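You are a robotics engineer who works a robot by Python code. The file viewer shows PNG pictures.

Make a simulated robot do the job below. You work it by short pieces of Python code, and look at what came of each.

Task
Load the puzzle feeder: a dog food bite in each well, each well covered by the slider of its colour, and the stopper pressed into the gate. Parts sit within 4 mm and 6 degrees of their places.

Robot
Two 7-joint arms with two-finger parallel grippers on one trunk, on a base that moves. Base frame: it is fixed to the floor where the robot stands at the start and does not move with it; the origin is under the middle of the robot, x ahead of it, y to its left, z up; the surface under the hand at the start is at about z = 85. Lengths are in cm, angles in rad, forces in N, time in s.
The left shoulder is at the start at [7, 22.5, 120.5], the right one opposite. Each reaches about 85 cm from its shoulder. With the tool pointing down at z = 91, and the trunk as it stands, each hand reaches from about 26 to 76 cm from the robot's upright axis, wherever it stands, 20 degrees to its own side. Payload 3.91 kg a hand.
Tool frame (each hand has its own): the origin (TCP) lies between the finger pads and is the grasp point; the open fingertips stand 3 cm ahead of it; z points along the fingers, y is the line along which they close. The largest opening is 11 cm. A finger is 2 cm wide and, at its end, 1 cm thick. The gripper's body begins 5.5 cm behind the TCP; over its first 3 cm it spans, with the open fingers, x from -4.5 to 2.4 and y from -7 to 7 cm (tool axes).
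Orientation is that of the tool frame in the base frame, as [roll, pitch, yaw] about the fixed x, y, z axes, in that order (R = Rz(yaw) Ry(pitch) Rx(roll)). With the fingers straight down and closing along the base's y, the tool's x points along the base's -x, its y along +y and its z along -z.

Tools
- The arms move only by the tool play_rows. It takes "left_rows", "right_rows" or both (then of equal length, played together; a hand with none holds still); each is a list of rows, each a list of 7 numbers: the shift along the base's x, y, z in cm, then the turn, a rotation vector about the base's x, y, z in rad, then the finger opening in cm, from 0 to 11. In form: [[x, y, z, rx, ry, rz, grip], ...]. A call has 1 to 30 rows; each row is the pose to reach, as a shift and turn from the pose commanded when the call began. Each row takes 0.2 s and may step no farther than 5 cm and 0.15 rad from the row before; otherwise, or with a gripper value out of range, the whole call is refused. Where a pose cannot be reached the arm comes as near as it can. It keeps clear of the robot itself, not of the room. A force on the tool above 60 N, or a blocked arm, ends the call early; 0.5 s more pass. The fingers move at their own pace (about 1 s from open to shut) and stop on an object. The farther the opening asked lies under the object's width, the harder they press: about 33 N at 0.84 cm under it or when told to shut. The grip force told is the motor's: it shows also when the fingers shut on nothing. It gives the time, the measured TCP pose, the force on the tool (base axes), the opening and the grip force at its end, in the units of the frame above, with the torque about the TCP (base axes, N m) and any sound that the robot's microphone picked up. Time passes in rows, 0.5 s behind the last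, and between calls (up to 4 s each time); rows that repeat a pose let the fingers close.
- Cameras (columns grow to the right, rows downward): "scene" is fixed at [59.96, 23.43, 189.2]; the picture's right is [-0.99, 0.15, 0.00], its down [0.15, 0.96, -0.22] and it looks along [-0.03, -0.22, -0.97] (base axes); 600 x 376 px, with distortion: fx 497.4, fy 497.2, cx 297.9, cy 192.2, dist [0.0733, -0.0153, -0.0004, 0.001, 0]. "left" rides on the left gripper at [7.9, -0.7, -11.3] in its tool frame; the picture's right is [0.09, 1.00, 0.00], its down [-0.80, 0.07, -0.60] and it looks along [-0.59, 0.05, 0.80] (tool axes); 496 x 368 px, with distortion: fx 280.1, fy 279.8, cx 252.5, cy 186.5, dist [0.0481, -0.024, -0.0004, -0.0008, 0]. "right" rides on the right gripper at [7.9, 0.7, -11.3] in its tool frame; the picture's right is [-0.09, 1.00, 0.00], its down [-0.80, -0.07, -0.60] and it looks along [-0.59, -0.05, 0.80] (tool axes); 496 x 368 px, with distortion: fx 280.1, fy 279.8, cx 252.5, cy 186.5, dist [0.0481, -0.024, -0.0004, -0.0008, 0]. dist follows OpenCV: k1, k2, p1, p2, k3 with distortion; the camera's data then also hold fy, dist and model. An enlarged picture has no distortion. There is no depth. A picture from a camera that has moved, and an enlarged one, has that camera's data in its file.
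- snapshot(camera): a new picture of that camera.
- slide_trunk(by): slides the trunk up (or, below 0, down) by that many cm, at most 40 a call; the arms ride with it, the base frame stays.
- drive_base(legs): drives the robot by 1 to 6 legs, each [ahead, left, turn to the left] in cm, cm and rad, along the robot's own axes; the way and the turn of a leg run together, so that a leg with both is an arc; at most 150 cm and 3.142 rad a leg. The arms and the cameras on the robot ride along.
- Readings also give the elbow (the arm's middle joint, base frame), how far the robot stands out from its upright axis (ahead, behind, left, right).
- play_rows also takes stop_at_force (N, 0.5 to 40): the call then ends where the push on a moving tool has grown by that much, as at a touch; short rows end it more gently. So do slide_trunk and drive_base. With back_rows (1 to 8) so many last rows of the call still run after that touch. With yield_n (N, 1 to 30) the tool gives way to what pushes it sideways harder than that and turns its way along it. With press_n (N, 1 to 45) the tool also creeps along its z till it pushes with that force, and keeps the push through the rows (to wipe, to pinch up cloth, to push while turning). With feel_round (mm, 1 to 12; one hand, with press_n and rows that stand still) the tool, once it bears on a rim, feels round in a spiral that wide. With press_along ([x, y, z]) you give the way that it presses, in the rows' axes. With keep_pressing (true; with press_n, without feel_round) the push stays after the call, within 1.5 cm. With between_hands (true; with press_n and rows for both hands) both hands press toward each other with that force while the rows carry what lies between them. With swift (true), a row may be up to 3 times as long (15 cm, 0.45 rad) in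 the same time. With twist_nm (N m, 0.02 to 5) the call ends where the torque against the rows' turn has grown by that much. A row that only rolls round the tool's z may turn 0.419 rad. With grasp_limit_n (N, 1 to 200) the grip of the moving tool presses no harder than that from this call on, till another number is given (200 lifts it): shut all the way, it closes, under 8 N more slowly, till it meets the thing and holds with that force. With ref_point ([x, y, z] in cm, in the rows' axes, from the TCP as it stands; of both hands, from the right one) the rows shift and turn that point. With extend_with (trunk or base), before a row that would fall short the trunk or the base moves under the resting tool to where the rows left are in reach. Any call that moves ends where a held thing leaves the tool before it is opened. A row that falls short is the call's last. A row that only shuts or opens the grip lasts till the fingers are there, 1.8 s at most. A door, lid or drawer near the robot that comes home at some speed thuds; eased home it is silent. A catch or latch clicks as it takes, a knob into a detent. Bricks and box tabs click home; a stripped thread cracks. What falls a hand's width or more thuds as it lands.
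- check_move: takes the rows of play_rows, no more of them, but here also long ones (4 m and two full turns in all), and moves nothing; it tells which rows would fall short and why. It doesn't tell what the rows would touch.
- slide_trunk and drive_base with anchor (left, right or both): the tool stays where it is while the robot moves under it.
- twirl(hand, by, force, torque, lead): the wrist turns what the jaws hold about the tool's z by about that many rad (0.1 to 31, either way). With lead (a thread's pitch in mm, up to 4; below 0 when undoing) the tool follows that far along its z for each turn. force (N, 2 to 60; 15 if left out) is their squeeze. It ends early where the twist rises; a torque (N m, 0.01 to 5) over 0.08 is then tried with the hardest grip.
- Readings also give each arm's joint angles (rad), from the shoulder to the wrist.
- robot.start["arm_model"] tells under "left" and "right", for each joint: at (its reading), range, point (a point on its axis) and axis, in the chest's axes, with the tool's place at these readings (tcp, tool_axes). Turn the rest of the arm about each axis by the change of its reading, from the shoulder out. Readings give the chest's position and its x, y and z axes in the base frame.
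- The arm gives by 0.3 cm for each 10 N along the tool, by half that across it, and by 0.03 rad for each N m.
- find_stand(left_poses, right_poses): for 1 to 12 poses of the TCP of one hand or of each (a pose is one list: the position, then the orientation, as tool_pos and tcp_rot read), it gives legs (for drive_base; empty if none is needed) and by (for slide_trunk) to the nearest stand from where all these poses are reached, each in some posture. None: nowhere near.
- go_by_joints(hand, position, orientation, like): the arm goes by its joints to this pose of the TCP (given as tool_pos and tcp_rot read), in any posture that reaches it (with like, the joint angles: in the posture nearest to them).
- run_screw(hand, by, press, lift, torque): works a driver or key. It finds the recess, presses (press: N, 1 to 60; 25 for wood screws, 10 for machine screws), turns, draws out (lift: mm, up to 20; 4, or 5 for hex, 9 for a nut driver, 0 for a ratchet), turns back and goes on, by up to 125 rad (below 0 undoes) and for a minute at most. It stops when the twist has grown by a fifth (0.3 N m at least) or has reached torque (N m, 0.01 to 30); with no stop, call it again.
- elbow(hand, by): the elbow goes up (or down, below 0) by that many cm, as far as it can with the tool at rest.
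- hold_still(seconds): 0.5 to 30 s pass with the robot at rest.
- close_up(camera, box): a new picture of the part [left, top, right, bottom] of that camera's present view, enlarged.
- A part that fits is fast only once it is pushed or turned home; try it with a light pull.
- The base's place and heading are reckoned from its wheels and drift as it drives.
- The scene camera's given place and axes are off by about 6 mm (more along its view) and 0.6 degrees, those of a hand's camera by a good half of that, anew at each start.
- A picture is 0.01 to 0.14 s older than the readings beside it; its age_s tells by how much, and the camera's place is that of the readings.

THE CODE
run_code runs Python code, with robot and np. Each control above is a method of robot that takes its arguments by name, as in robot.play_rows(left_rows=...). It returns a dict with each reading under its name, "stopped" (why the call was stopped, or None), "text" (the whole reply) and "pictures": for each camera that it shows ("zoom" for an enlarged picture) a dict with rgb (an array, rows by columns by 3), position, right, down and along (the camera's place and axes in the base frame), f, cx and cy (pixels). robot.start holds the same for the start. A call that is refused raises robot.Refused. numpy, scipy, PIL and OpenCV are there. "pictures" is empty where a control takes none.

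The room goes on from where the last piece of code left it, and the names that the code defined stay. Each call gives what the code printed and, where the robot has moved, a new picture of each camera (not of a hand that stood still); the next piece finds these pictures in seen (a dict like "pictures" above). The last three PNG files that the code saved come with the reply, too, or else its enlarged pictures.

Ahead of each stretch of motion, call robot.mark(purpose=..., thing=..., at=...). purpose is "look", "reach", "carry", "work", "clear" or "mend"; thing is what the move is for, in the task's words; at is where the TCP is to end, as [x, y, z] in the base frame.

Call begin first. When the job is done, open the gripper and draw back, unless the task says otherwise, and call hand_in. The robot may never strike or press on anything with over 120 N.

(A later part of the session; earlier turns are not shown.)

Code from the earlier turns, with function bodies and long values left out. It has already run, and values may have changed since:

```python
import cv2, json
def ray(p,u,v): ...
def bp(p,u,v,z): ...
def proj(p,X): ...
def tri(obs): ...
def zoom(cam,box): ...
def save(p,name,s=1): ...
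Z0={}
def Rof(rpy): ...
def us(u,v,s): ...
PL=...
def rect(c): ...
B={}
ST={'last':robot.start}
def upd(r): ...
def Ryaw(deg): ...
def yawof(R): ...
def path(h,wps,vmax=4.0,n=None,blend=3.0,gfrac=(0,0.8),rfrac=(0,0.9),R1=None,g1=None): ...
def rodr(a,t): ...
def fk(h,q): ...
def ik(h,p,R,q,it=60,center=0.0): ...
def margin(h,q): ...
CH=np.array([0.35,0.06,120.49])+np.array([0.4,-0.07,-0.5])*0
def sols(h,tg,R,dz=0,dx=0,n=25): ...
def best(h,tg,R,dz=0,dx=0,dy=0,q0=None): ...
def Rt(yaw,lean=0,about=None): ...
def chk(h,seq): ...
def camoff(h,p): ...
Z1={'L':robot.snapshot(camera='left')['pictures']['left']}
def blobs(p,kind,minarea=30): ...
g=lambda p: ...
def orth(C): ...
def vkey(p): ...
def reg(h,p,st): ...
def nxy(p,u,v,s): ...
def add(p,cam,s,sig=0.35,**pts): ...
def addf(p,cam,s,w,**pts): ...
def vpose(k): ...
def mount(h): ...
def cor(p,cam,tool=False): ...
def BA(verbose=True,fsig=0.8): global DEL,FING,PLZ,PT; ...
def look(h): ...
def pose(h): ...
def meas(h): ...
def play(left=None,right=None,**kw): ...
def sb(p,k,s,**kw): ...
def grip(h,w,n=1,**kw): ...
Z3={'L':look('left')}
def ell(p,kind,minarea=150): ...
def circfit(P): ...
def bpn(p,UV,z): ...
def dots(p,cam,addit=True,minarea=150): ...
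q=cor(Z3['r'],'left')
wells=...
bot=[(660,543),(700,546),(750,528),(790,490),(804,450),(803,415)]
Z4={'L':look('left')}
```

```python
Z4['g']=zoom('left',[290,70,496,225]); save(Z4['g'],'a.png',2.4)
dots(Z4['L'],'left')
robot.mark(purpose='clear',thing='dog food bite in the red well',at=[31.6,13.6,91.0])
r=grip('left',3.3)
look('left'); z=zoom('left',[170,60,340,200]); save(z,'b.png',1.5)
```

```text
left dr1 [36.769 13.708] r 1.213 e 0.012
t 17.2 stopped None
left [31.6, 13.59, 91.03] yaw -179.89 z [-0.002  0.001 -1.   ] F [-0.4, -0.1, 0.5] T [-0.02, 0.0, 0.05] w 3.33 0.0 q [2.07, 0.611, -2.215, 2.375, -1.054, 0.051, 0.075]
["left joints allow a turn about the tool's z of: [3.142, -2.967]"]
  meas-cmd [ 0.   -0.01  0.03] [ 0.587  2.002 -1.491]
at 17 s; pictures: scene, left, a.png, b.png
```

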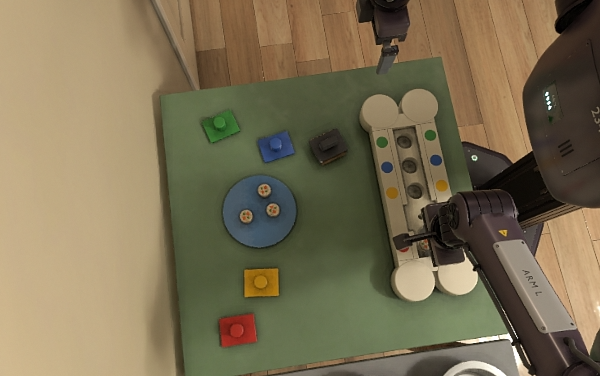

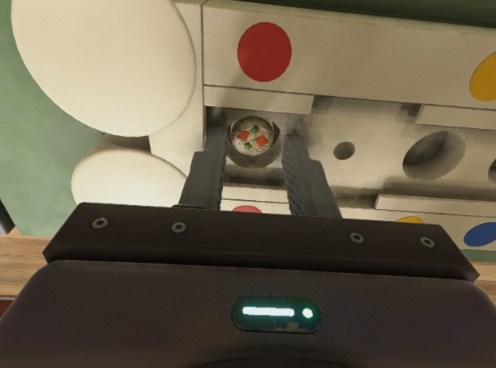

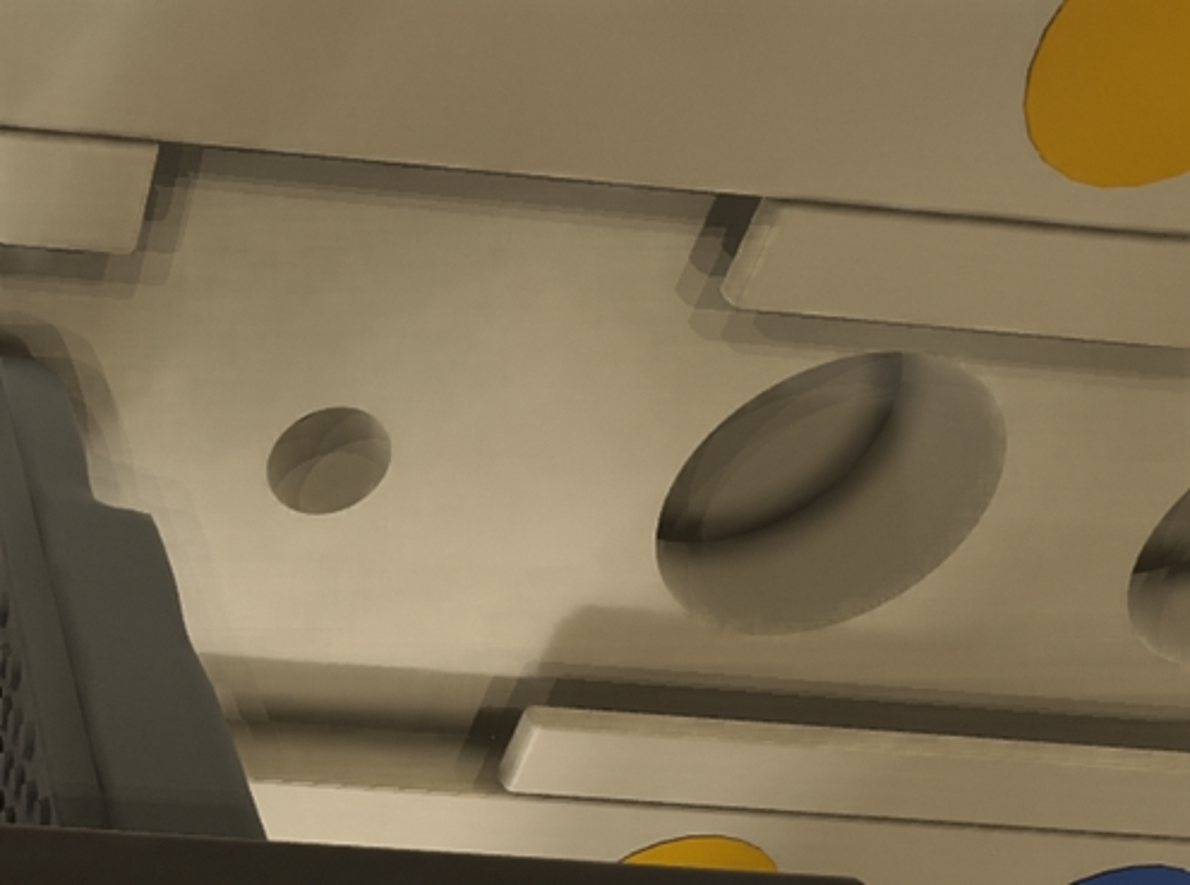

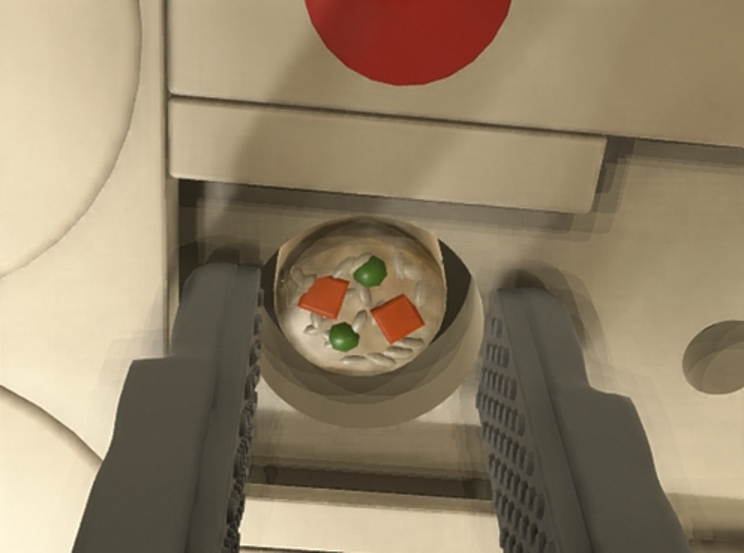

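```python
add(Z4['g'],'left',2.4,sock=(329,460),Ly1s=(772,201),Lr1s=(157,144),Lr1i=(136,253),Ly1i=(742,307),Ly2s=(511,791),Ly2i=(537,712))
add(Z4['w'],'left',2,E1s=(229,129))
BA()
def bites():
    p=cor(Z0['pl'],'scene')
    for n,(u,v) in dict(b1=(639,187),b2=(718,367),b3=(474,426),b4=(714,564.5)).items():
        B[n]=bp(p,*us(u,v,2),PLZ['carrot']-0.5); print(n,B[n])
bites()
robot.mark(purpose='reach',thing='dog food bite',at=[61.8,1.75,89.0])
p0=pose('left')[0]; b=B['b2']
rows=path('left',[[p0[0],p0[1],95.5],[b[0],b[1],95.5],[b[0],b[1],89.05]],R1=Rt(150),g1=4.3,rfrac=(0.2,0.8),gfrac=(0.25,0.7),blend=3.5)
print(len(rows)); r=play(left=rows)
Z5={'L':look('left')}; Z5['b']=zoom('left',[170,90,330,215]); save(Z5['b'],'a.png',2)
print(sb(Z5['b'],'carrot',2))
```

```text
scene [ 0.108 -0.119 -0.239] [10.701  1.324 -1.295] sd [0.34  0.358 0.205] [3.412 3.223 2.069]
left [-0.294  0.157 -0.471] [-2.551  6.91   1.764] sd [0.048 0.075 0.113] [2.617 2.526 1.932]
right [ 0.047  0.139 -0.151] [3.142 2.808 0.763] sd [0.068 0.084 0.112] [3.371 3.388 2.641]
finger [0.95  0.046 3.086] {'slider': (85.23, 0.19), 'knob': (87.52, 0.19), 'dots': (88.74, 0.15), 'stop': (86.86, 0.17), 'carrot': (87.0, 0.2)}
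rms 0.3431506884132478 finger rms 0.3340493053888986 last views [array([0.031, 0.016, 0.027]), array([-0.018, -0.078, -0.003]), array([-0.,  0., -0.])]
b1 [62.987 -2.675 86.504]
b2 [61.763  1.818 86.504]
b3 [67.481  2.348 86.504]
b4 [62.486  6.343 86.504]
16
t 21.0 stopped None
left [61.73, 1.89, 89.12] yaw 149.63 z [-0.001  0.001 -1.   ] F [0.3, 0.2, 0.5] T [0.01, -0.01, 0.01] w 4.44 0.1 q [1.714, -0.166, -2.302, 0.742, -1.112, 0.635, -1.094]
["left joints allow a turn about the tool's z of: [2.094, -4.538]"]
  meas-cmd [-0.033  0.072  0.07 ] [ 1.015  0.566 -6.402]
[(863.6, 79.9, 1247), (973.5, 116.8, 686), (8.1, 235.2, 250)]
at 21 s; pictures: scene, left, a.png
```

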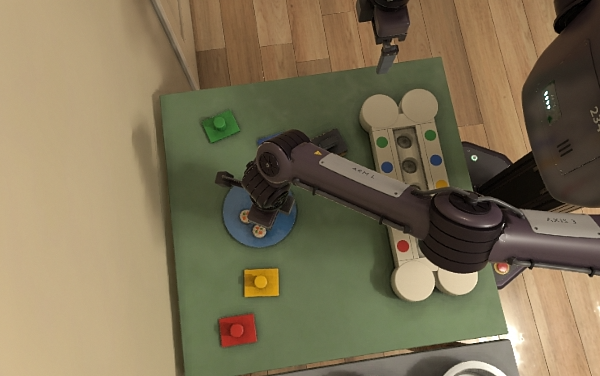

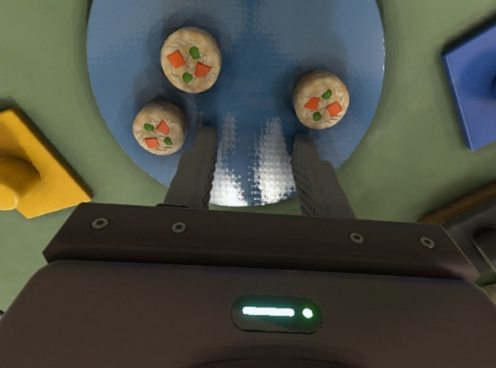

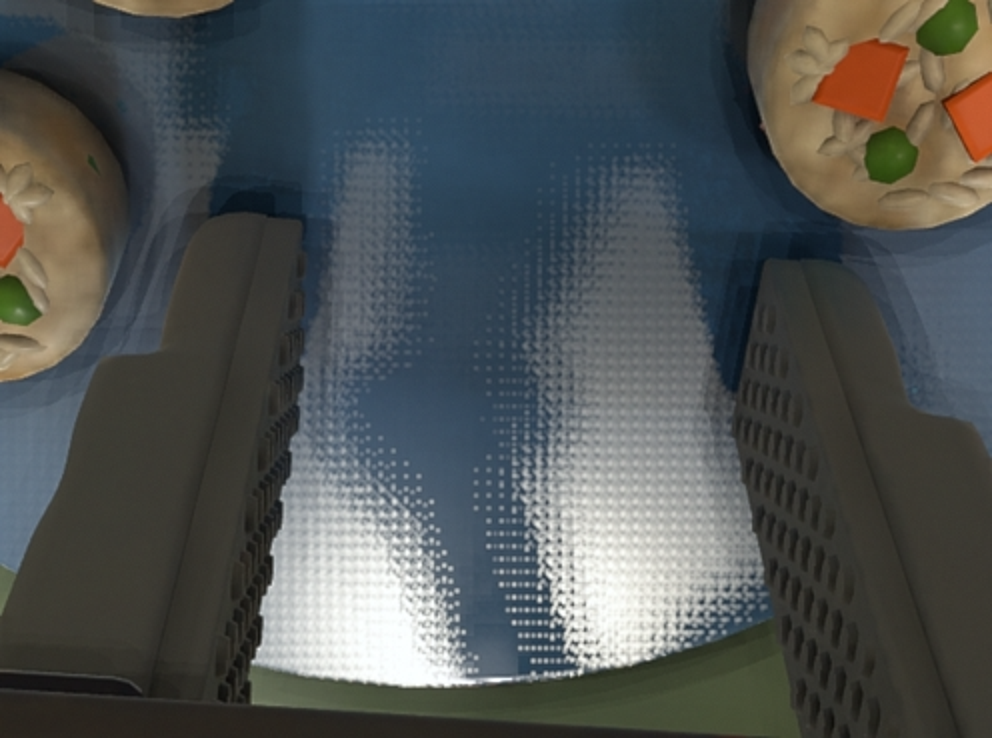

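```python
print(np.array(rows)+np.r_[p0,0,0,0,0]); print(r['text'])
q=cor(Z5['L'],'left')
for u,v,a in blobs(Z5['L'],'carrot',20): print(u,v,a,bp(q,u,v,PLZ['carrot']))
Z5['a']=zoom('left',[110,10,370,190]); save(Z5['a'],'a.png',2.4)
Z5['s']=zoom('scene',[215,170,305,252]); save(Z5['s'],'b.png',1.6)
for n in ('c1a','c1b','c2a','c2b','c3a','c3b'): print(n,PT[n])
```

```text
[[31.6   13.6   91.458  0.     0.     0.     3.3  ]
 [31.615 13.594 92.751  0.     0.     0.     3.3  ]
 [32.296 13.328 94.579  0.     0.     0.     3.3  ]
 [34.507 12.464 95.487 -0.    -0.    -0.01   3.3  ]
 [37.381 11.342 95.5   -0.    -0.    -0.049  3.439]
 [40.588 10.089 95.5   -0.    -0.    -0.108  3.578]
 [44.017  8.75  95.5   -0.    -0.    -0.182  3.717]
 [47.558  7.367 95.5   -0.    -0.    -0.264  3.856]
 [51.098  5.984 95.5   -0.    -0.    -0.345  3.994]
 [54.528  4.644 95.5   -0.    -0.    -0.419  4.133]
 [57.735  3.391 95.5   -0.    -0.    -0.478  4.272]
 [60.523  2.302 94.979 -0.    -0.    -0.517  4.3  ]
 [61.71   1.839 92.809 -0.    -0.    -0.527  4.3  ]
 [61.763  1.818 90.801 -0.    -0.    -0.527  4.3  ]
 [61.763  1.818 89.508 -0.    -0.    -0.527  4.3  ]
 [61.763  1.818 89.05  -0.    -0.    -0.527  4.3  ]]
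t: 21.0
left_tool_pos: [61.73, 1.89, 89.12]
left_tcp_rot: [-3.141, 0.001, -0.53]
left_ft_force: [0.3, 0.2, 0.5]
left_torque: [0.01, -0.01, 0.01]
left_grip_width: 4.44
left_grip_force: 0.1
left_joint angles: [1.714, -0.166, -2.302, 0.742, -1.112, 0.635, -1.094]
left_elbow: [36.36, 15.98, 123.29]
right_tool_pos: [38.97, -21.35, 112.0]
right_tcp_rot: [3.14, -0.003, -3.14]
right_ft_force: [0.8, 0.1, -0.4]
right_torque: [0.02, 0.01, 0.0]
right_grip_width: 11.0
right_grip_force: 0.1
right_joint angles: [-0.33, 2.429, 0.735, 2.154, -1.216, 0.764, 2.765]
right_elbow: [16.13, -41.15, 142.28]
left joints allow a turn about the tool's z of: [2.094, -4.538]
trunk travel left (down, up): [-70.0, 24.0]
robot x, y, heading: [-0.31, 0.0, -0.002]
stands out: [71.5, 26.5, 28.7, 49.0]
chest position: [0.6, -0.14, 120.41]
chest axes: [[1.0, 0.0, -0.0042], [0.0, 1.0, 0.0012], [0.0042, -0.0012, 1.0]]
176.21 59.11 195 [67.821  2.986 87.004]
201.25 69.71 160 [66.953  2.195 87.004]
312.3 103.04 136 [63.217 -2.019 87.004]
333.73 108.51 143 [62.474 -2.915 87.004]
162.68 127.32 103 [65.338  5.559 87.004]
151.56 141.77 102 [64.893  6.616 87.004]
c1a [62.628 -3.178 87.004]
c1b [63.371 -2.268 87.004]
c2a [61.963  1.243 87.004]
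c2b [61.541  2.347 87.002]
c3a [67.089  1.922 87.004]
c3b [67.954  2.717 87.004]
at 21 s; pictures: a.png, b.png
```

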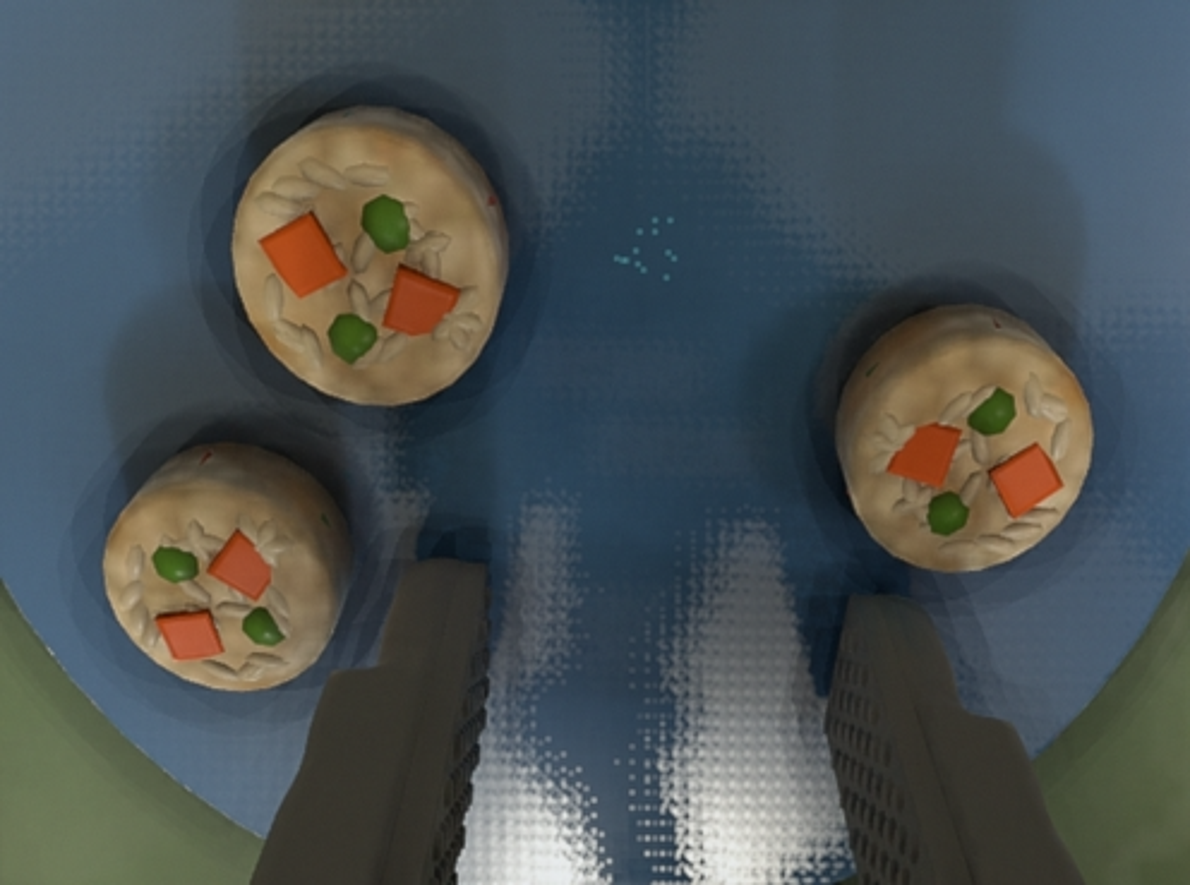

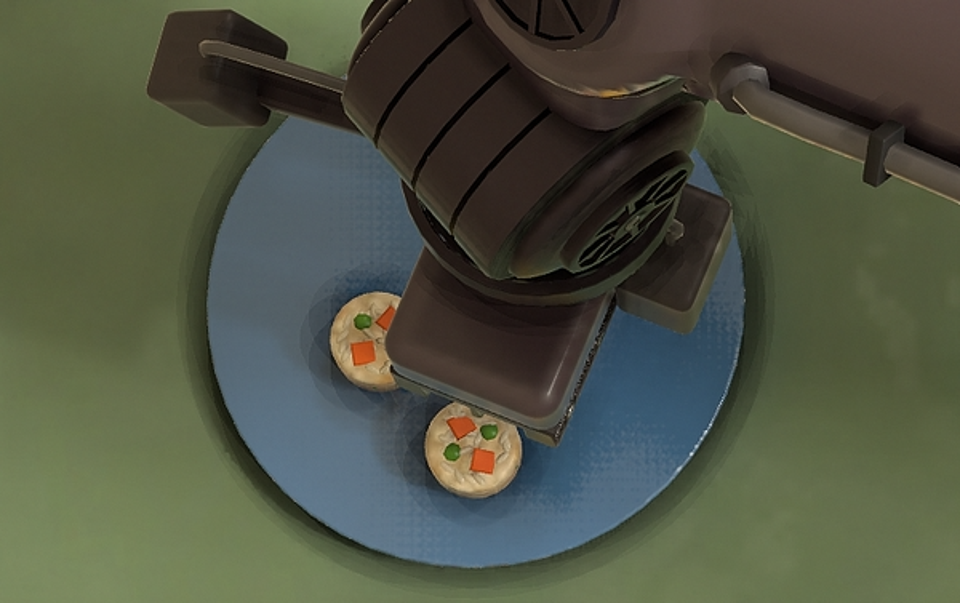

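```python
c=sb(Z5['a'],'carrot',2.4); print(c)
g=lambda u,v:min(c,key=lambda k:(k[0]-u)**2+(k[1]-v)**2)[:2]
add(Z5['a'],'left',2.4,c3b=g(303,255),c3a=g(420,300),c1b=g(923,455),c1a=g(1025,480),c5a=g(240,566),c5b=g(188,635))
cs=sb(Z5['s'],'carrot',1.6); print(cs); c=cs
add(Z5['s'],'scene',1.6,c5a=g(461,426),c5b=g(483,460))
PL['carrot']=(PL['carrot'][0]+['c5a','c5b'],87)
BA()
q=cor(Z5['a'],'left'); print([bp(q,*us(u,v,2.4),PLZ['carrot']) for u,v in ((240,566),(188,635))],PT['c5a'],PT['c5b'])
bites(); off=B['b2']-(PT['c2a']+PT['c2b'])/2; b=(PT['c5a']+PT['c5b'])/2+off; print(off,b)
p0=pose('left')[0]
rows=path('left',[[p0[0],p0[1],92.3],[b[0],b[1],92.3],[b[0],b[1],89.05]],n=11,blend=1.3)
print(robot.check_move(left_rows=rows)['text'])
```

```text
[(303.6, 255.6, 736), (418.0, 303.2, 592), (927.1, 455.0, 515), (1025.7, 480.1, 551), (240.7, 566.8, 424), (190.3, 635.3, 393)]
[(385.8, 318.2, 88), (362.7, 352.5, 176), (460.9, 426.2, 165), (482.4, 460.8, 193)]
scene [ 0.09  -0.036 -0.153] [10.894  1.644 -2.778] sd [0.338 0.351 0.196] [3.372 3.213 1.872]
left [-0.317  0.158 -0.517] [-2.878  8.344  0.989] sd [0.047 0.075 0.11 ] [2.617 2.45  1.845]
right [ 0.008  0.128 -0.158] [2.306 5.089 1.37 ] sd [0.069 0.083 0.112] [3.306 3.391 2.631]
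finger [0.952 0.053 3.085] {'slider': (85.3, 0.18), 'knob': (87.59, 0.18), 'dots': (88.82, 0.14), 'stop': (86.92, 0.16), 'carrot': (87.24, 0.14)}
rms 0.34099179543910835 finger rms 0.2977228483905278 last views [array([-0.038, -0.061,  0.   ]), array([ 0.,  0., -0.]), array([ 0.041, -0.083, -0.005])]
[array([65.437,  5.372, 87.236]), array([64.975,  6.446, 87.236])] [65.426  5.37  87.238] [64.96   6.425 87.236]
b1 [62.97  -2.537 86.736]
b2 [61.744  1.939 86.736]
b3 [67.441  2.477 86.736]
b4 [62.458  6.451 86.736]
[ 0.005 -0.002 -0.497] [65.198  5.895 86.74 ]
every row is in reach
at 21 s; pictures: scene
```

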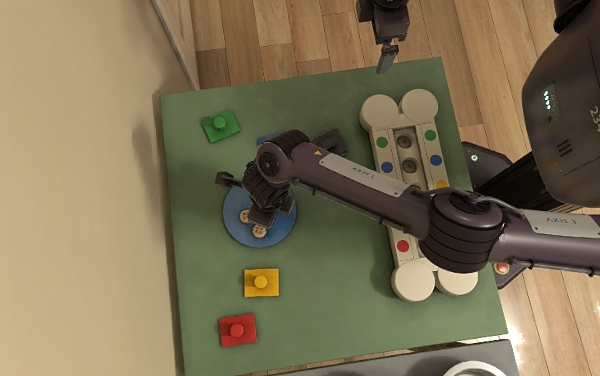

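```python
robot.mark(purpose='mend',thing='dog food bite that had shifted',at=[65.2,5.9,89.25])
rows=path('left',[[p0[0],p0[1],92.3],[b[0],b[1],92.3],[b[0],b[1],89.25]],n=11,blend=1.3)
r=play(left=rows)
Z6={'L':look('left')}; Z6['b']=zoom('left',[170,90,330,215]); save(Z6['b'],'a.png',2)
print(sb(Z6['b'],'carrot',2))
```

```text
t 24.2 stopped None
left [65.39, 5.64, 89.24] yaw 149.86 z [-0.002  0.002 -1.   ] F [0.3, -0.5, -0.5] T [0.02, 0.03, -0.01] w 4.76 0.1 q [1.625, -0.225, -2.48, 0.461, -1.1, 0.826, -1.229]
["left joints allow a turn about the tool's z of: [1.92, -4.363]"]
  meas-cmd [ 0.192 -0.255 -0.01 ] [ 2.016  2.299 -2.402]
[(711.6, 22.8, 954), (835.4, 63.2, 1123), (557.0, 359.9, 757), (477.1, 429.2, 199)]
at 24 s; pictures: scene, left, a.png
```

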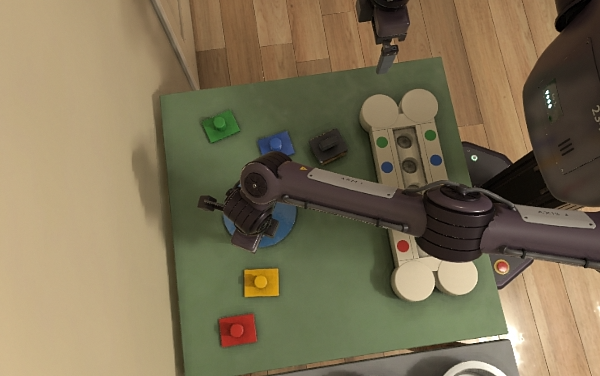

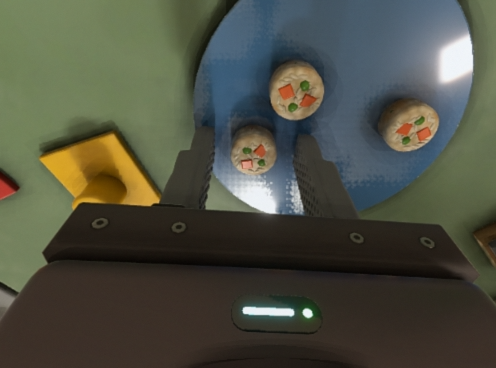

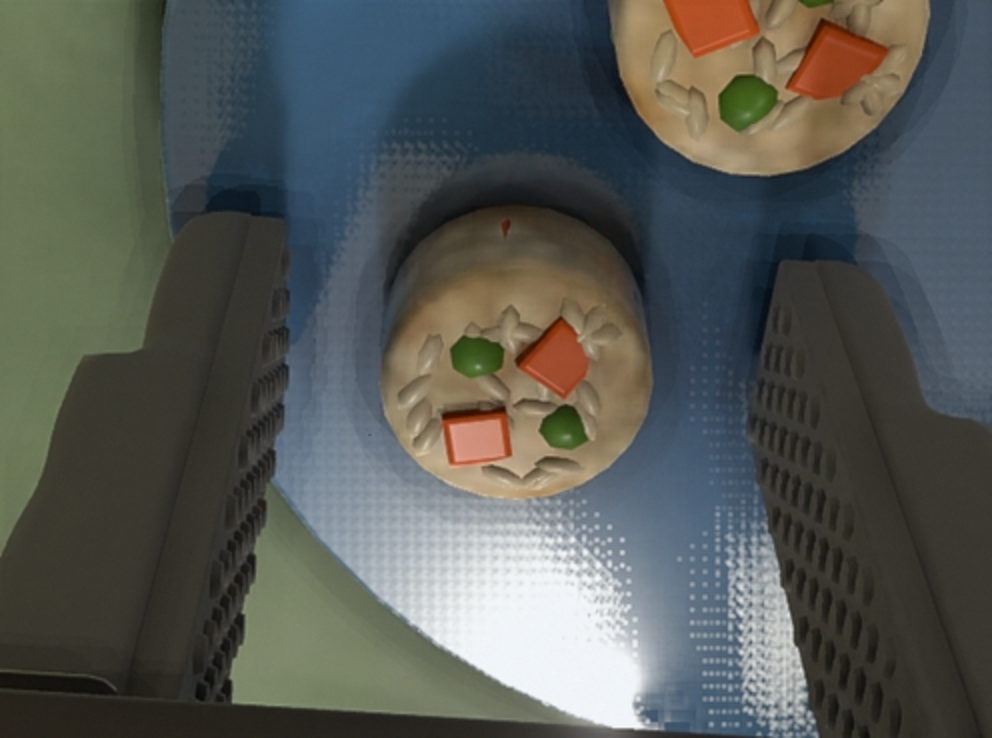

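```python
Z6['a']=zoom('left',[220,40,450,190]); save(Z6['a'],'b.png',2)
c=sb(Z6['a'],'carrot',2); print(c)
add(Z6['b'],'left',2,c5a=(557,358),c5b=(477,436))
r=grip('left',0,grasp_limit_n=6)
Z7={'L':look('left')}; Z7['b']=zoom('left',[170,90,330,215]); save(Z7['b'],'a.png',2)
```

```text
[(290.4, 265.9, 763), (381.9, 305.0, 594), (799.1, 430.0, 553), (880.5, 451.1, 567), (176.1, 523.4, 400), (118.0, 573.8, 91)]
t 26.7 stopped None
left [64.96, 5.81, 89.44] yaw 149.58 z [-0.003 -0.    -1.   ] F [-0.7, 0.1, -0.6] T [-0.03, 0.01, 0.0] w 2.58 8.1 q [1.641, -0.199, -2.429, 0.503, -1.119, 0.777, -1.243]
["left joints allow a turn about the tool's z of: [1.92, -4.363]"]
  meas-cmd [-0.238 -0.085  0.19 ] [-0.37  2.53 -7.4 ]
at 27 s; pictures: scene, left, b.png, a.png
```

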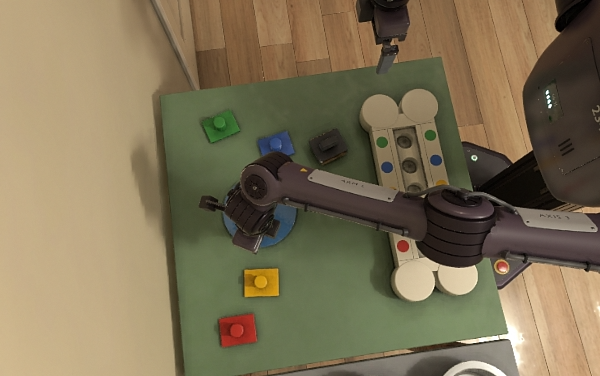

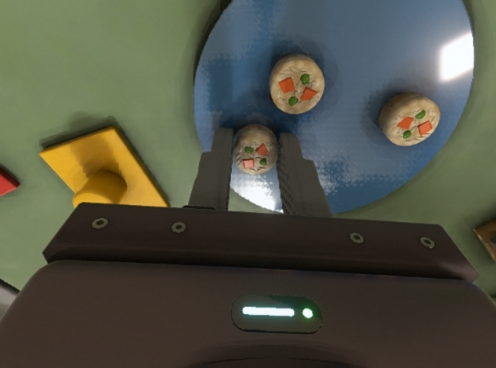

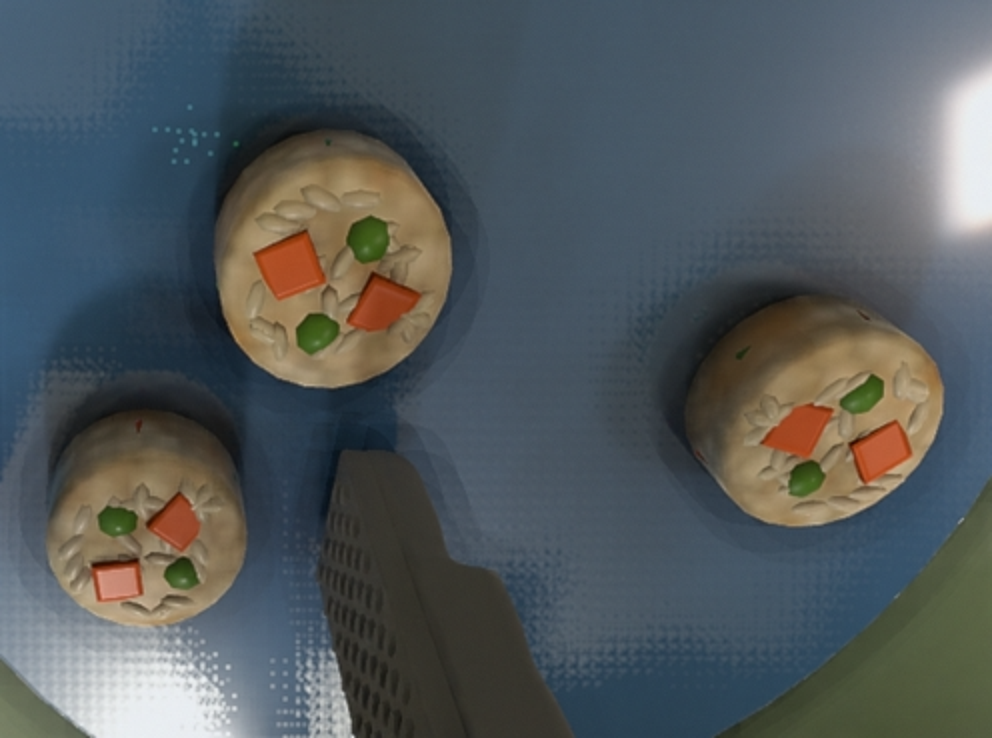

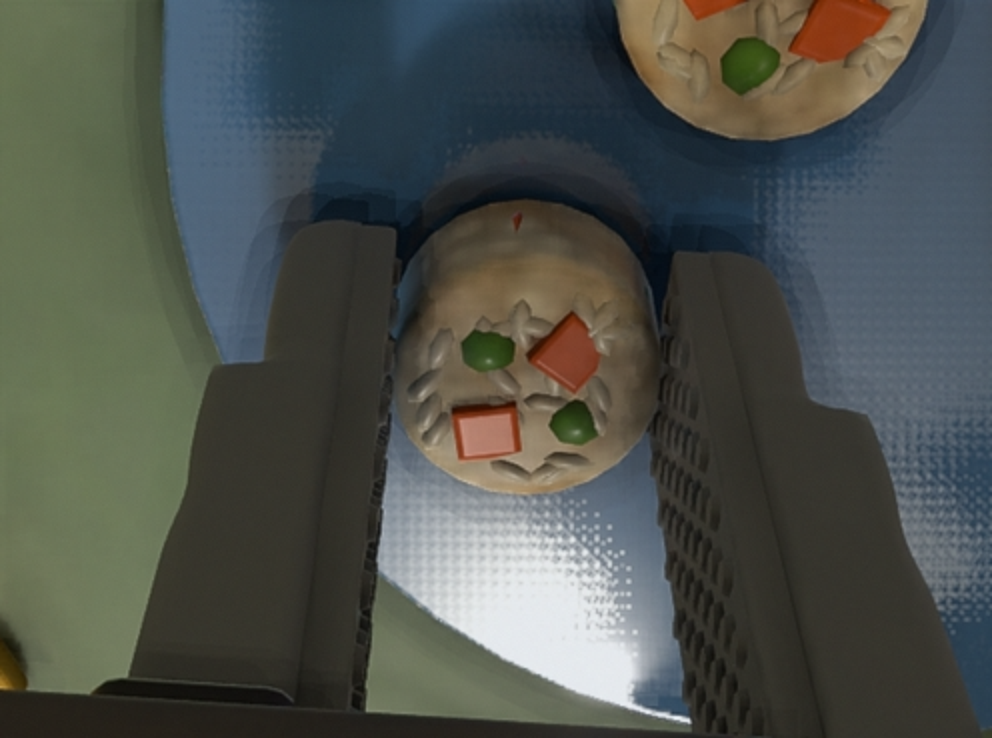

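```python
add(Z6['a'],'left',2,c3b=(290,266),c3a=(384,303),c1b=(797,430),c1a=(880.5,451))
def inhand(p,cam,s,L,Rr,D=2.68):
    q=cor(p,cam,tool=True)
    for z in (1.8,2.1,2.4,2.7):
        a,b=bp(q,*us(*L,s),z),bp(q,*us(*Rr,s),z); print(z,(a+b)/2,np.linalg.norm(a-b))
inhand(Z7['b'],'left',2,(393,366),(659,385))
inhand(Z4['w'],'left',2,(379,468),(623,485))
print(bp(cor(Z7['b'],'left',True),*us((567+487)/2,(352+431)/2,2),2.1), bp(cor(Z4['w'],'left',True),*us((451+553)/2,(475+510)/2,2),1.9))
robot.mark(purpose='carry',thing='dog food bite to the yellow well',at=[31.7,2.4,91.1])
p0=pose('left')[0]
r=play(left=path('left',[[p0[0],p0[1],95.5],[31.75,2.4,95.5],[31.75,2.4,93.5]],R1=Rt(180.2),rfrac=(0.15,0.85),blend=3.5,vmax=3.6))
Z8={'L':look('left')}; Z8['w']=zoom('left',[110,40,380,220]); save(Z8['w'],'a.png',2.4)
dots(Z8['L'],'left')
```

```text
1.8 [ 0.178 -0.023  1.8  ] 2.5147330268508634
2.1 [ 0.006 -0.002  2.1  ] 2.570164022934753
2.4 [-0.166  0.02   2.4  ] 2.6255950190186432
2.7 [-0.338  0.041  2.7  ] 2.681026015102534
1.8 [0.371 0.002 1.8  ] 2.554483056606708
2.1 [0.203 0.024 2.1  ] 2.6107902426162104
2.4 [0.035 0.046 2.4  ] 2.667097428625713
2.7 [-0.132  0.068  2.7  ] 2.7234046146352155
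[-0.17   0.019  2.1  ] [0.124 0.033 1.9  ]
t 31.1 stopped None
left [31.67, 2.31, 93.57] yaw 179.83 z [ 0.001 -0.003 -1.   ] F [0.3, -0.7, 0.1] T [0.0, 0.01, 0.02] w 2.58 7.8 q [1.955, 0.278, -1.918, 2.194, -1.166, 0.161, 0.311]
["left joints allow a turn about the tool's z of: [3.491, -2.618]"]
  meas-cmd [-0.08 -0.09  0.07] [-2.592 -1.001 -6.492]
left dg1 [36.758 -8.74 ] r 1.148 e 0.019
left db1 [36.765 -3.146] r 1.173 e 0.014
left dy2 [26.371  2.466] r 1.180 e 0.026
left dy1 [36.771  2.457] r 1.225 e 0.014
at 31 s; pictures: scene, left, a.png
```

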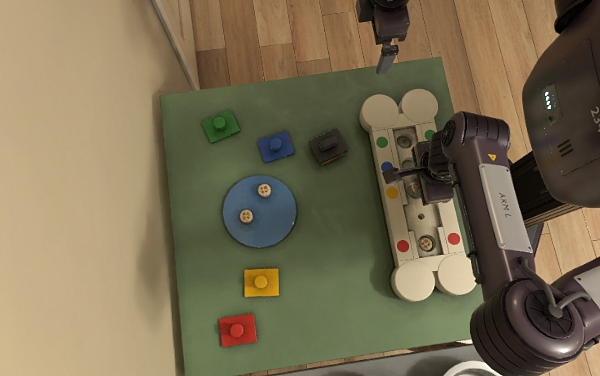

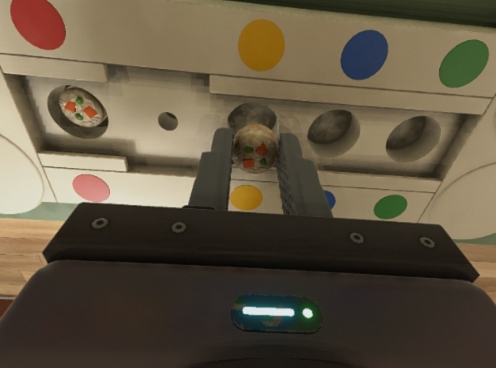

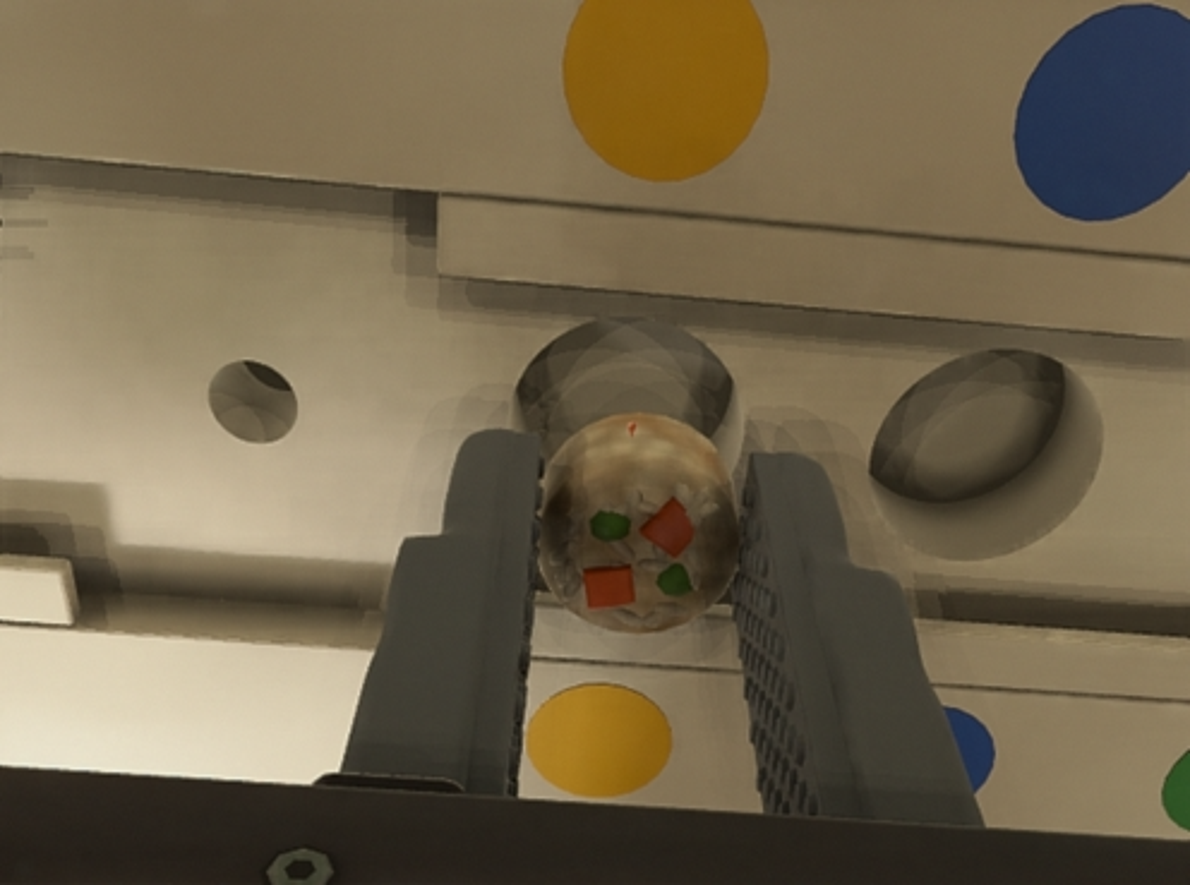

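```python
add(Z8['w'],'left',2.4,sock=(253,401.5),Ly1s=(438,194),Ly1i=(439,275))
Z8['s']=zoom('scene',[375,195,475,265]); dots(Z8['s'],'scene')
Z8['l']=zoom('left',[0,0,200,210]); dots(Z8['l'],'left')
Z8['r']=zoom('left',[320,20,496,225]); dots(Z8['r'],'left')
PL['dots']=(PL['dots'][0],88)
BA()
for n in PT:
    if n[0] in 'dL' or n=='sock': print(n,PT[n])
tv=vpose(vkey(Z8['L']))[0]; print(tv)
wy=(PT['dy1']+PT['dy2'])/2
tg=np.array([wy[0]+0.15,wy[1],PT['sock'][2]+3.35]); tg=tg+(pose('left')[0]-tv)*0.5; print(tg)
r=play(left=path('left',[tg],n=4),stop_at_force=6)
look('left'); z=zoom('left',[170,60,340,200]); save(z,'a.png',1.6)
```

```text
scene dr1 [36.744 13.639] r 1.219 e 0.010
scene dr2 [26.355 13.634] r 1.224 e 0.011
left dg2 [26.334 -8.732] r 1.174 e 0.016
left dg1 [36.747 -8.759] r 1.194 e 0.012
left db1 [36.752 -3.158] r 1.209 e 0.008
left dy2 [26.333  2.469] r 1.223 e 0.014
scene [ 0.069 -0.08  -0.176] [10.556  1.801 -2.339] sd [0.326 0.338 0.184] [3.238 3.091 1.596]
left [-0.326  0.168 -0.497] [-2.071  8.797  1.172] sd [0.042 0.073 0.107] [2.362 2.091 1.613]
right [ 0.021  0.14  -0.154] [3.152 4.252 1.901] sd [0.064 0.083 0.11 ] [3.293 3.089 2.454]
finger [0.951 0.051 3.087] {'slider': (85.25, 0.17), 'knob': (87.54, 0.17), 'dots': (88.8, 0.13), 'stop': (86.89, 0.16), 'carrot': (87.17, 0.14)}
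rms 0.3793908475317407 finger rms 0.2917250520059417 last views [array([-0.041,  0.048,  0.031]), array([ 0., -0.,  0.]), array([-0.008, -0.008, -0.012])]
Lr1i [34.096 10.898 88.806]
Lr1s [35.098 10.912 88.802]
Ly1i [34.093  5.15  88.835]
Ly1s [35.072  5.227 88.737]
Ly2i [29.179  5.245 88.795]
Ly2s [28.048  5.149 88.81 ]
db1 [36.752 -3.15  88.812]
db2 [26.343 -3.156 88.803]
dg1 [36.748 -8.749 88.804]
dg2 [26.343 -8.733 88.803]
dr1 [36.761 13.647 88.805]
dr2 [26.328 13.63  88.806]
dy1 [36.758  2.447 88.806]
dy2 [26.364  2.455 88.806]
sock [31.587  8.05  87.758]
[31.708  2.325 93.543]
[31.732  2.489 91.087]
t 32.5 stopped None
left [31.76, 2.51, 91.15] yaw 179.83 z [ 0.001 -0.003 -1.   ] F [0.5, 0.3, 0.6] T [0.03, -0.02, 0.01] w 2.58 8.2 q [1.904, 0.264, -1.967, 2.175, -1.141, 0.093, 0.297]
["left joints allow a turn about the tool's z of: [3.491, -2.793]"]
  meas-cmd [0.028 0.021 0.063] [-2.592 -1.001 -6.492]
at 32 s; pictures: scene, left, a.png
```

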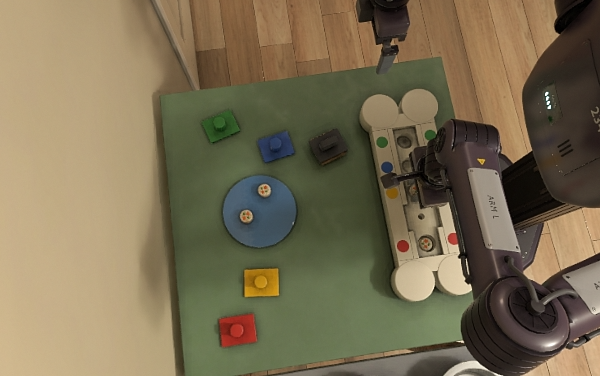

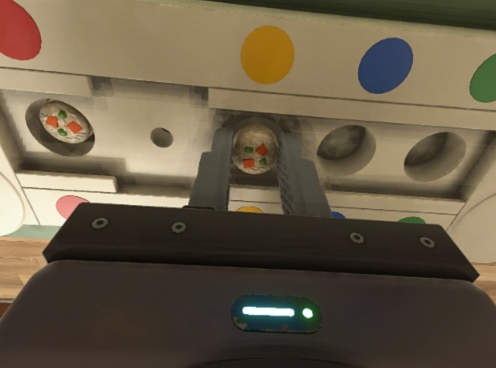

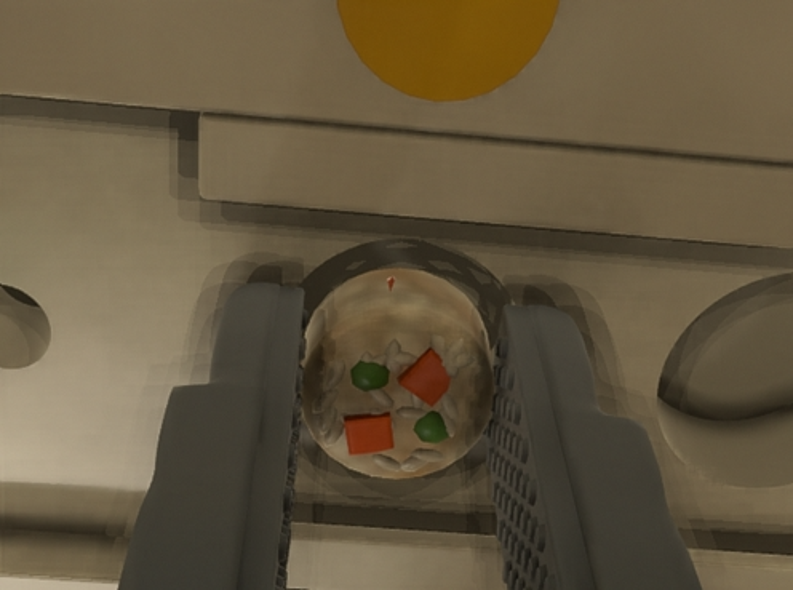

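```python
robot.mark(purpose='clear',thing='dog food bite in the yellow well',at=[58,28,99])
r=grip('left',3.3)
look('left'); z=zoom('left',[170,60,340,200]); save(z,'a.png',1.2)
p0=pose('left')[0]
r=play(left=path('left',[[p0[0],p0[1],97],[58,28,99]],g1=5.0,gfrac=(0.25,0.8),blend=4))
for tg,R in (([63,-2.6,95],Rt(180)),([63,-2.6,95],Rt(150))):
    q,m=best('right',tg,R); print(q,m)
print(robot.snapshot(camera='scene')['text'])
```

```text
t 33.4 stopped None
left [31.78, 2.47, 91.15] yaw 179.83 z [ 0.001 -0.002 -1.   ] F [0.5, 0.4, -0.2] T [-0.01, 0.0, 0.04] w 3.28 0.1 q [1.904, 0.262, -1.967, 2.173, -1.141, 0.094, 0.295]
["left joints allow a turn about the tool's z of: [3.491, -2.793]"]
  meas-cmd [ 0.048 -0.019  0.063] [-1.592 -1.    -6.491]
t 37.9 stopped None
left [57.87, 28.03, 99.11] yaw 179.77 z [ 0.003 -0.002 -1.   ] F [0.5, 0.8, 0.0] T [-0.03, -0.02, 0.01] w 5.12 0.0 q [2.072, 0.585, -2.286, 1.344, -1.246, 0.49, -0.883]
["left joints allow a turn about the tool's z of: [2.269, -4.014]"]
  meas-cmd [-0.13  0.03  0.11] [-1.593 -3.    -7.493]
[ 1.789 -0.204 -2.368  0.65  -1.177  0.79  -0.643] 0.19755479383145477
[ 1.788 -0.204 -2.367  0.649 -1.179  0.789 -0.121] 0.19744131474112797
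taken
at 38 s; pictures: scene, left, a.png
```

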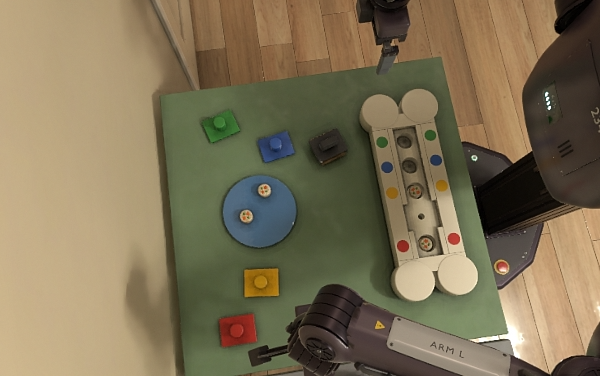

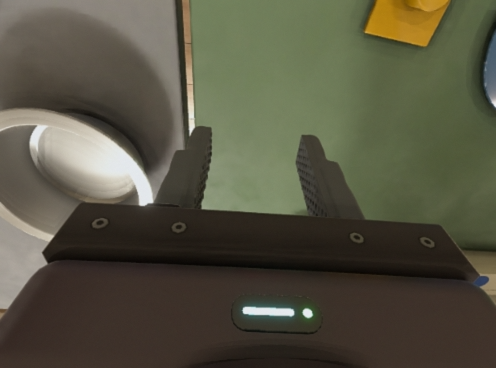

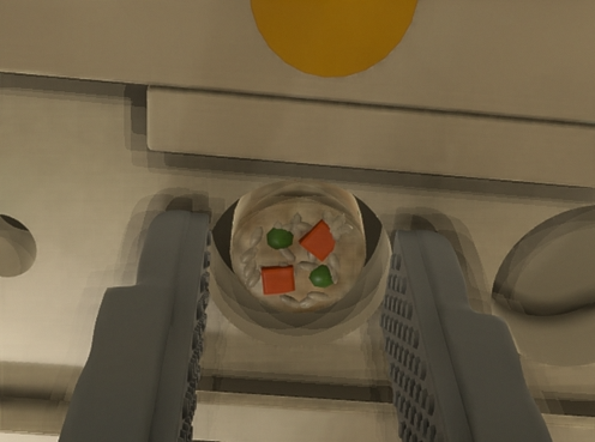

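```python
Z9={'f':zoom('scene',[355,85,490,305])}; save(Z9['f'],'a.png',2)
q0=np.array(ST['last']['right_joint angles'])
for tg,R in (([63,-2.6,100],Rt(180)),([58,-6,101],Rt(180)),([52,-14,104],Rt(180)),([45,-20,108],Rt(180))):
    q1,m=best('right',tg,R); print(tg,q1,m)
    for t in np.linspace(0,1,9):
        p,RR,_,P=fk('right',q0+(q1-q0)*t); print('   ',np.round(p+CH),RR[:,2],np.round(P[3]+CH))
```

```text
[63, -2.6, 100] [ 1.898 -0.216 -2.418  0.681 -1.193  0.905 -0.638] 0.14794690477864458
    [ 38. -21. 112.] [ 0.006 -0.    -1.   ] [ 16. -41. 142.]
    [ 42. -31. 114.] [ 0.135  0.32  -0.938] [ 10. -48. 136.]
    [ 44. -37. 110.] [ 0.232  0.608 -0.759] [  8. -52. 127.]
    [ 46. -35. 102.] [ 0.209  0.818 -0.536] [ 11. -52. 117.]
    [ 49. -25.  95.] [ 0.045  0.925 -0.376] [ 18. -49. 111.]
    [ 50. -12.  91.] [-0.201  0.905 -0.374] [ 27. -42. 110.]
    [51. -4. 89.] [-0.392  0.729 -0.561] [ 34. -34. 114.]
    [55. -2. 90.] [-0.352  0.401 -0.845] [ 37. -24. 121.]
    [ 63.  -3. 100.] [-0. -0. -1.] [ 35. -15. 129.]
[58, -6, 101] [ 2.057  0.07  -2.25   1.191 -1.149  0.684 -0.472] 0.3157862337660129
    [ 38. -21. 112.] [ 0.006 -0.    -1.   ] [ 16. -41. 142.]
    [ 41. -30. 115.] [ 0.145  0.26  -0.955] [  9. -47. 137.]
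    [ 43. -35. 112.] [ 0.244  0.518 -0.82 ] [  7. -51. 129.]
    [ 45. -33. 107.] [ 0.235  0.731 -0.641] [  9. -52. 120.]
    [ 49. -25. 103.] [ 0.098  0.858 -0.505] [ 16. -50. 115.]
    [ 50. -14. 100.] [-0.113  0.86  -0.497] [ 25. -46. 114.]
    [50. -5. 98.] [-0.279  0.709 -0.648] [ 32. -39. 118.]
    [52. -2. 97.] [-0.26   0.406 -0.876] [ 35. -31. 125.]
    [ 58.  -6. 101.] [-0. -0. -1.] [ 34. -23. 134.]
[52, -14, 104] [ 2.251  0.39  -2.256  1.616 -1.156  0.606 -0.436] 0.30952257277268913
    [ 38. -21. 112.] [ 0.006 -0.    -1.   ] [ 16. -41. 142.]
    [ 40. -30. 115.] [ 0.138  0.203 -0.969] [  9. -47. 138.]
    [ 41. -34. 113.] [ 0.231  0.432 -0.872] [  6. -51. 131.]
    [ 43. -32. 109.] [ 0.234  0.64  -0.732] [  7. -52. 123.]
    [ 45. -25. 107.] [ 0.127  0.774 -0.62 ] [ 13. -52. 118.]
    [ 46. -16. 105.] [-0.047  0.79  -0.611] [ 20. -49. 117.]
    [ 46. -10. 103.] [-0.184  0.658 -0.73 ] [ 27. -45. 121.]
    [ 48.  -8. 102.] [-0.177  0.382 -0.907] [ 31. -39. 129.]
    [ 52. -14. 104.] [-0. -0. -1.] [ 30. -32. 137.]
[45, -20, 108] [ 2.49   0.645 -2.304  1.928 -1.236  0.619 -0.451] 0.23023112478804264
    [ 38. -21. 112.] [ 0.006 -0.    -1.   ] [ 16. -41. 142.]
    [ 39. -30. 115.] [ 0.132  0.158 -0.979] [  8. -46. 139.]
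    [ 39. -33. 114.] [ 0.219  0.364 -0.905] [  4. -50. 132.]
    [ 40. -32. 111.] [ 0.228  0.565 -0.793] [  5. -52. 125.]
    [ 41. -26. 109.] [ 0.138  0.701 -0.699] [ 10. -52. 121.]
    [ 42. -19. 108.] [-0.01   0.72  -0.694] [ 16. -51. 120.]
    [ 42. -14. 107.] [-0.123  0.597 -0.793] [ 22. -48. 124.]
    [ 42. -14. 106.] [-0.121  0.341 -0.932] [ 25. -44. 131.]
    [ 45. -20. 108.] [-0. -0. -1.] [ 23. -39. 140.]
at 38 s; pictures: a.png
```

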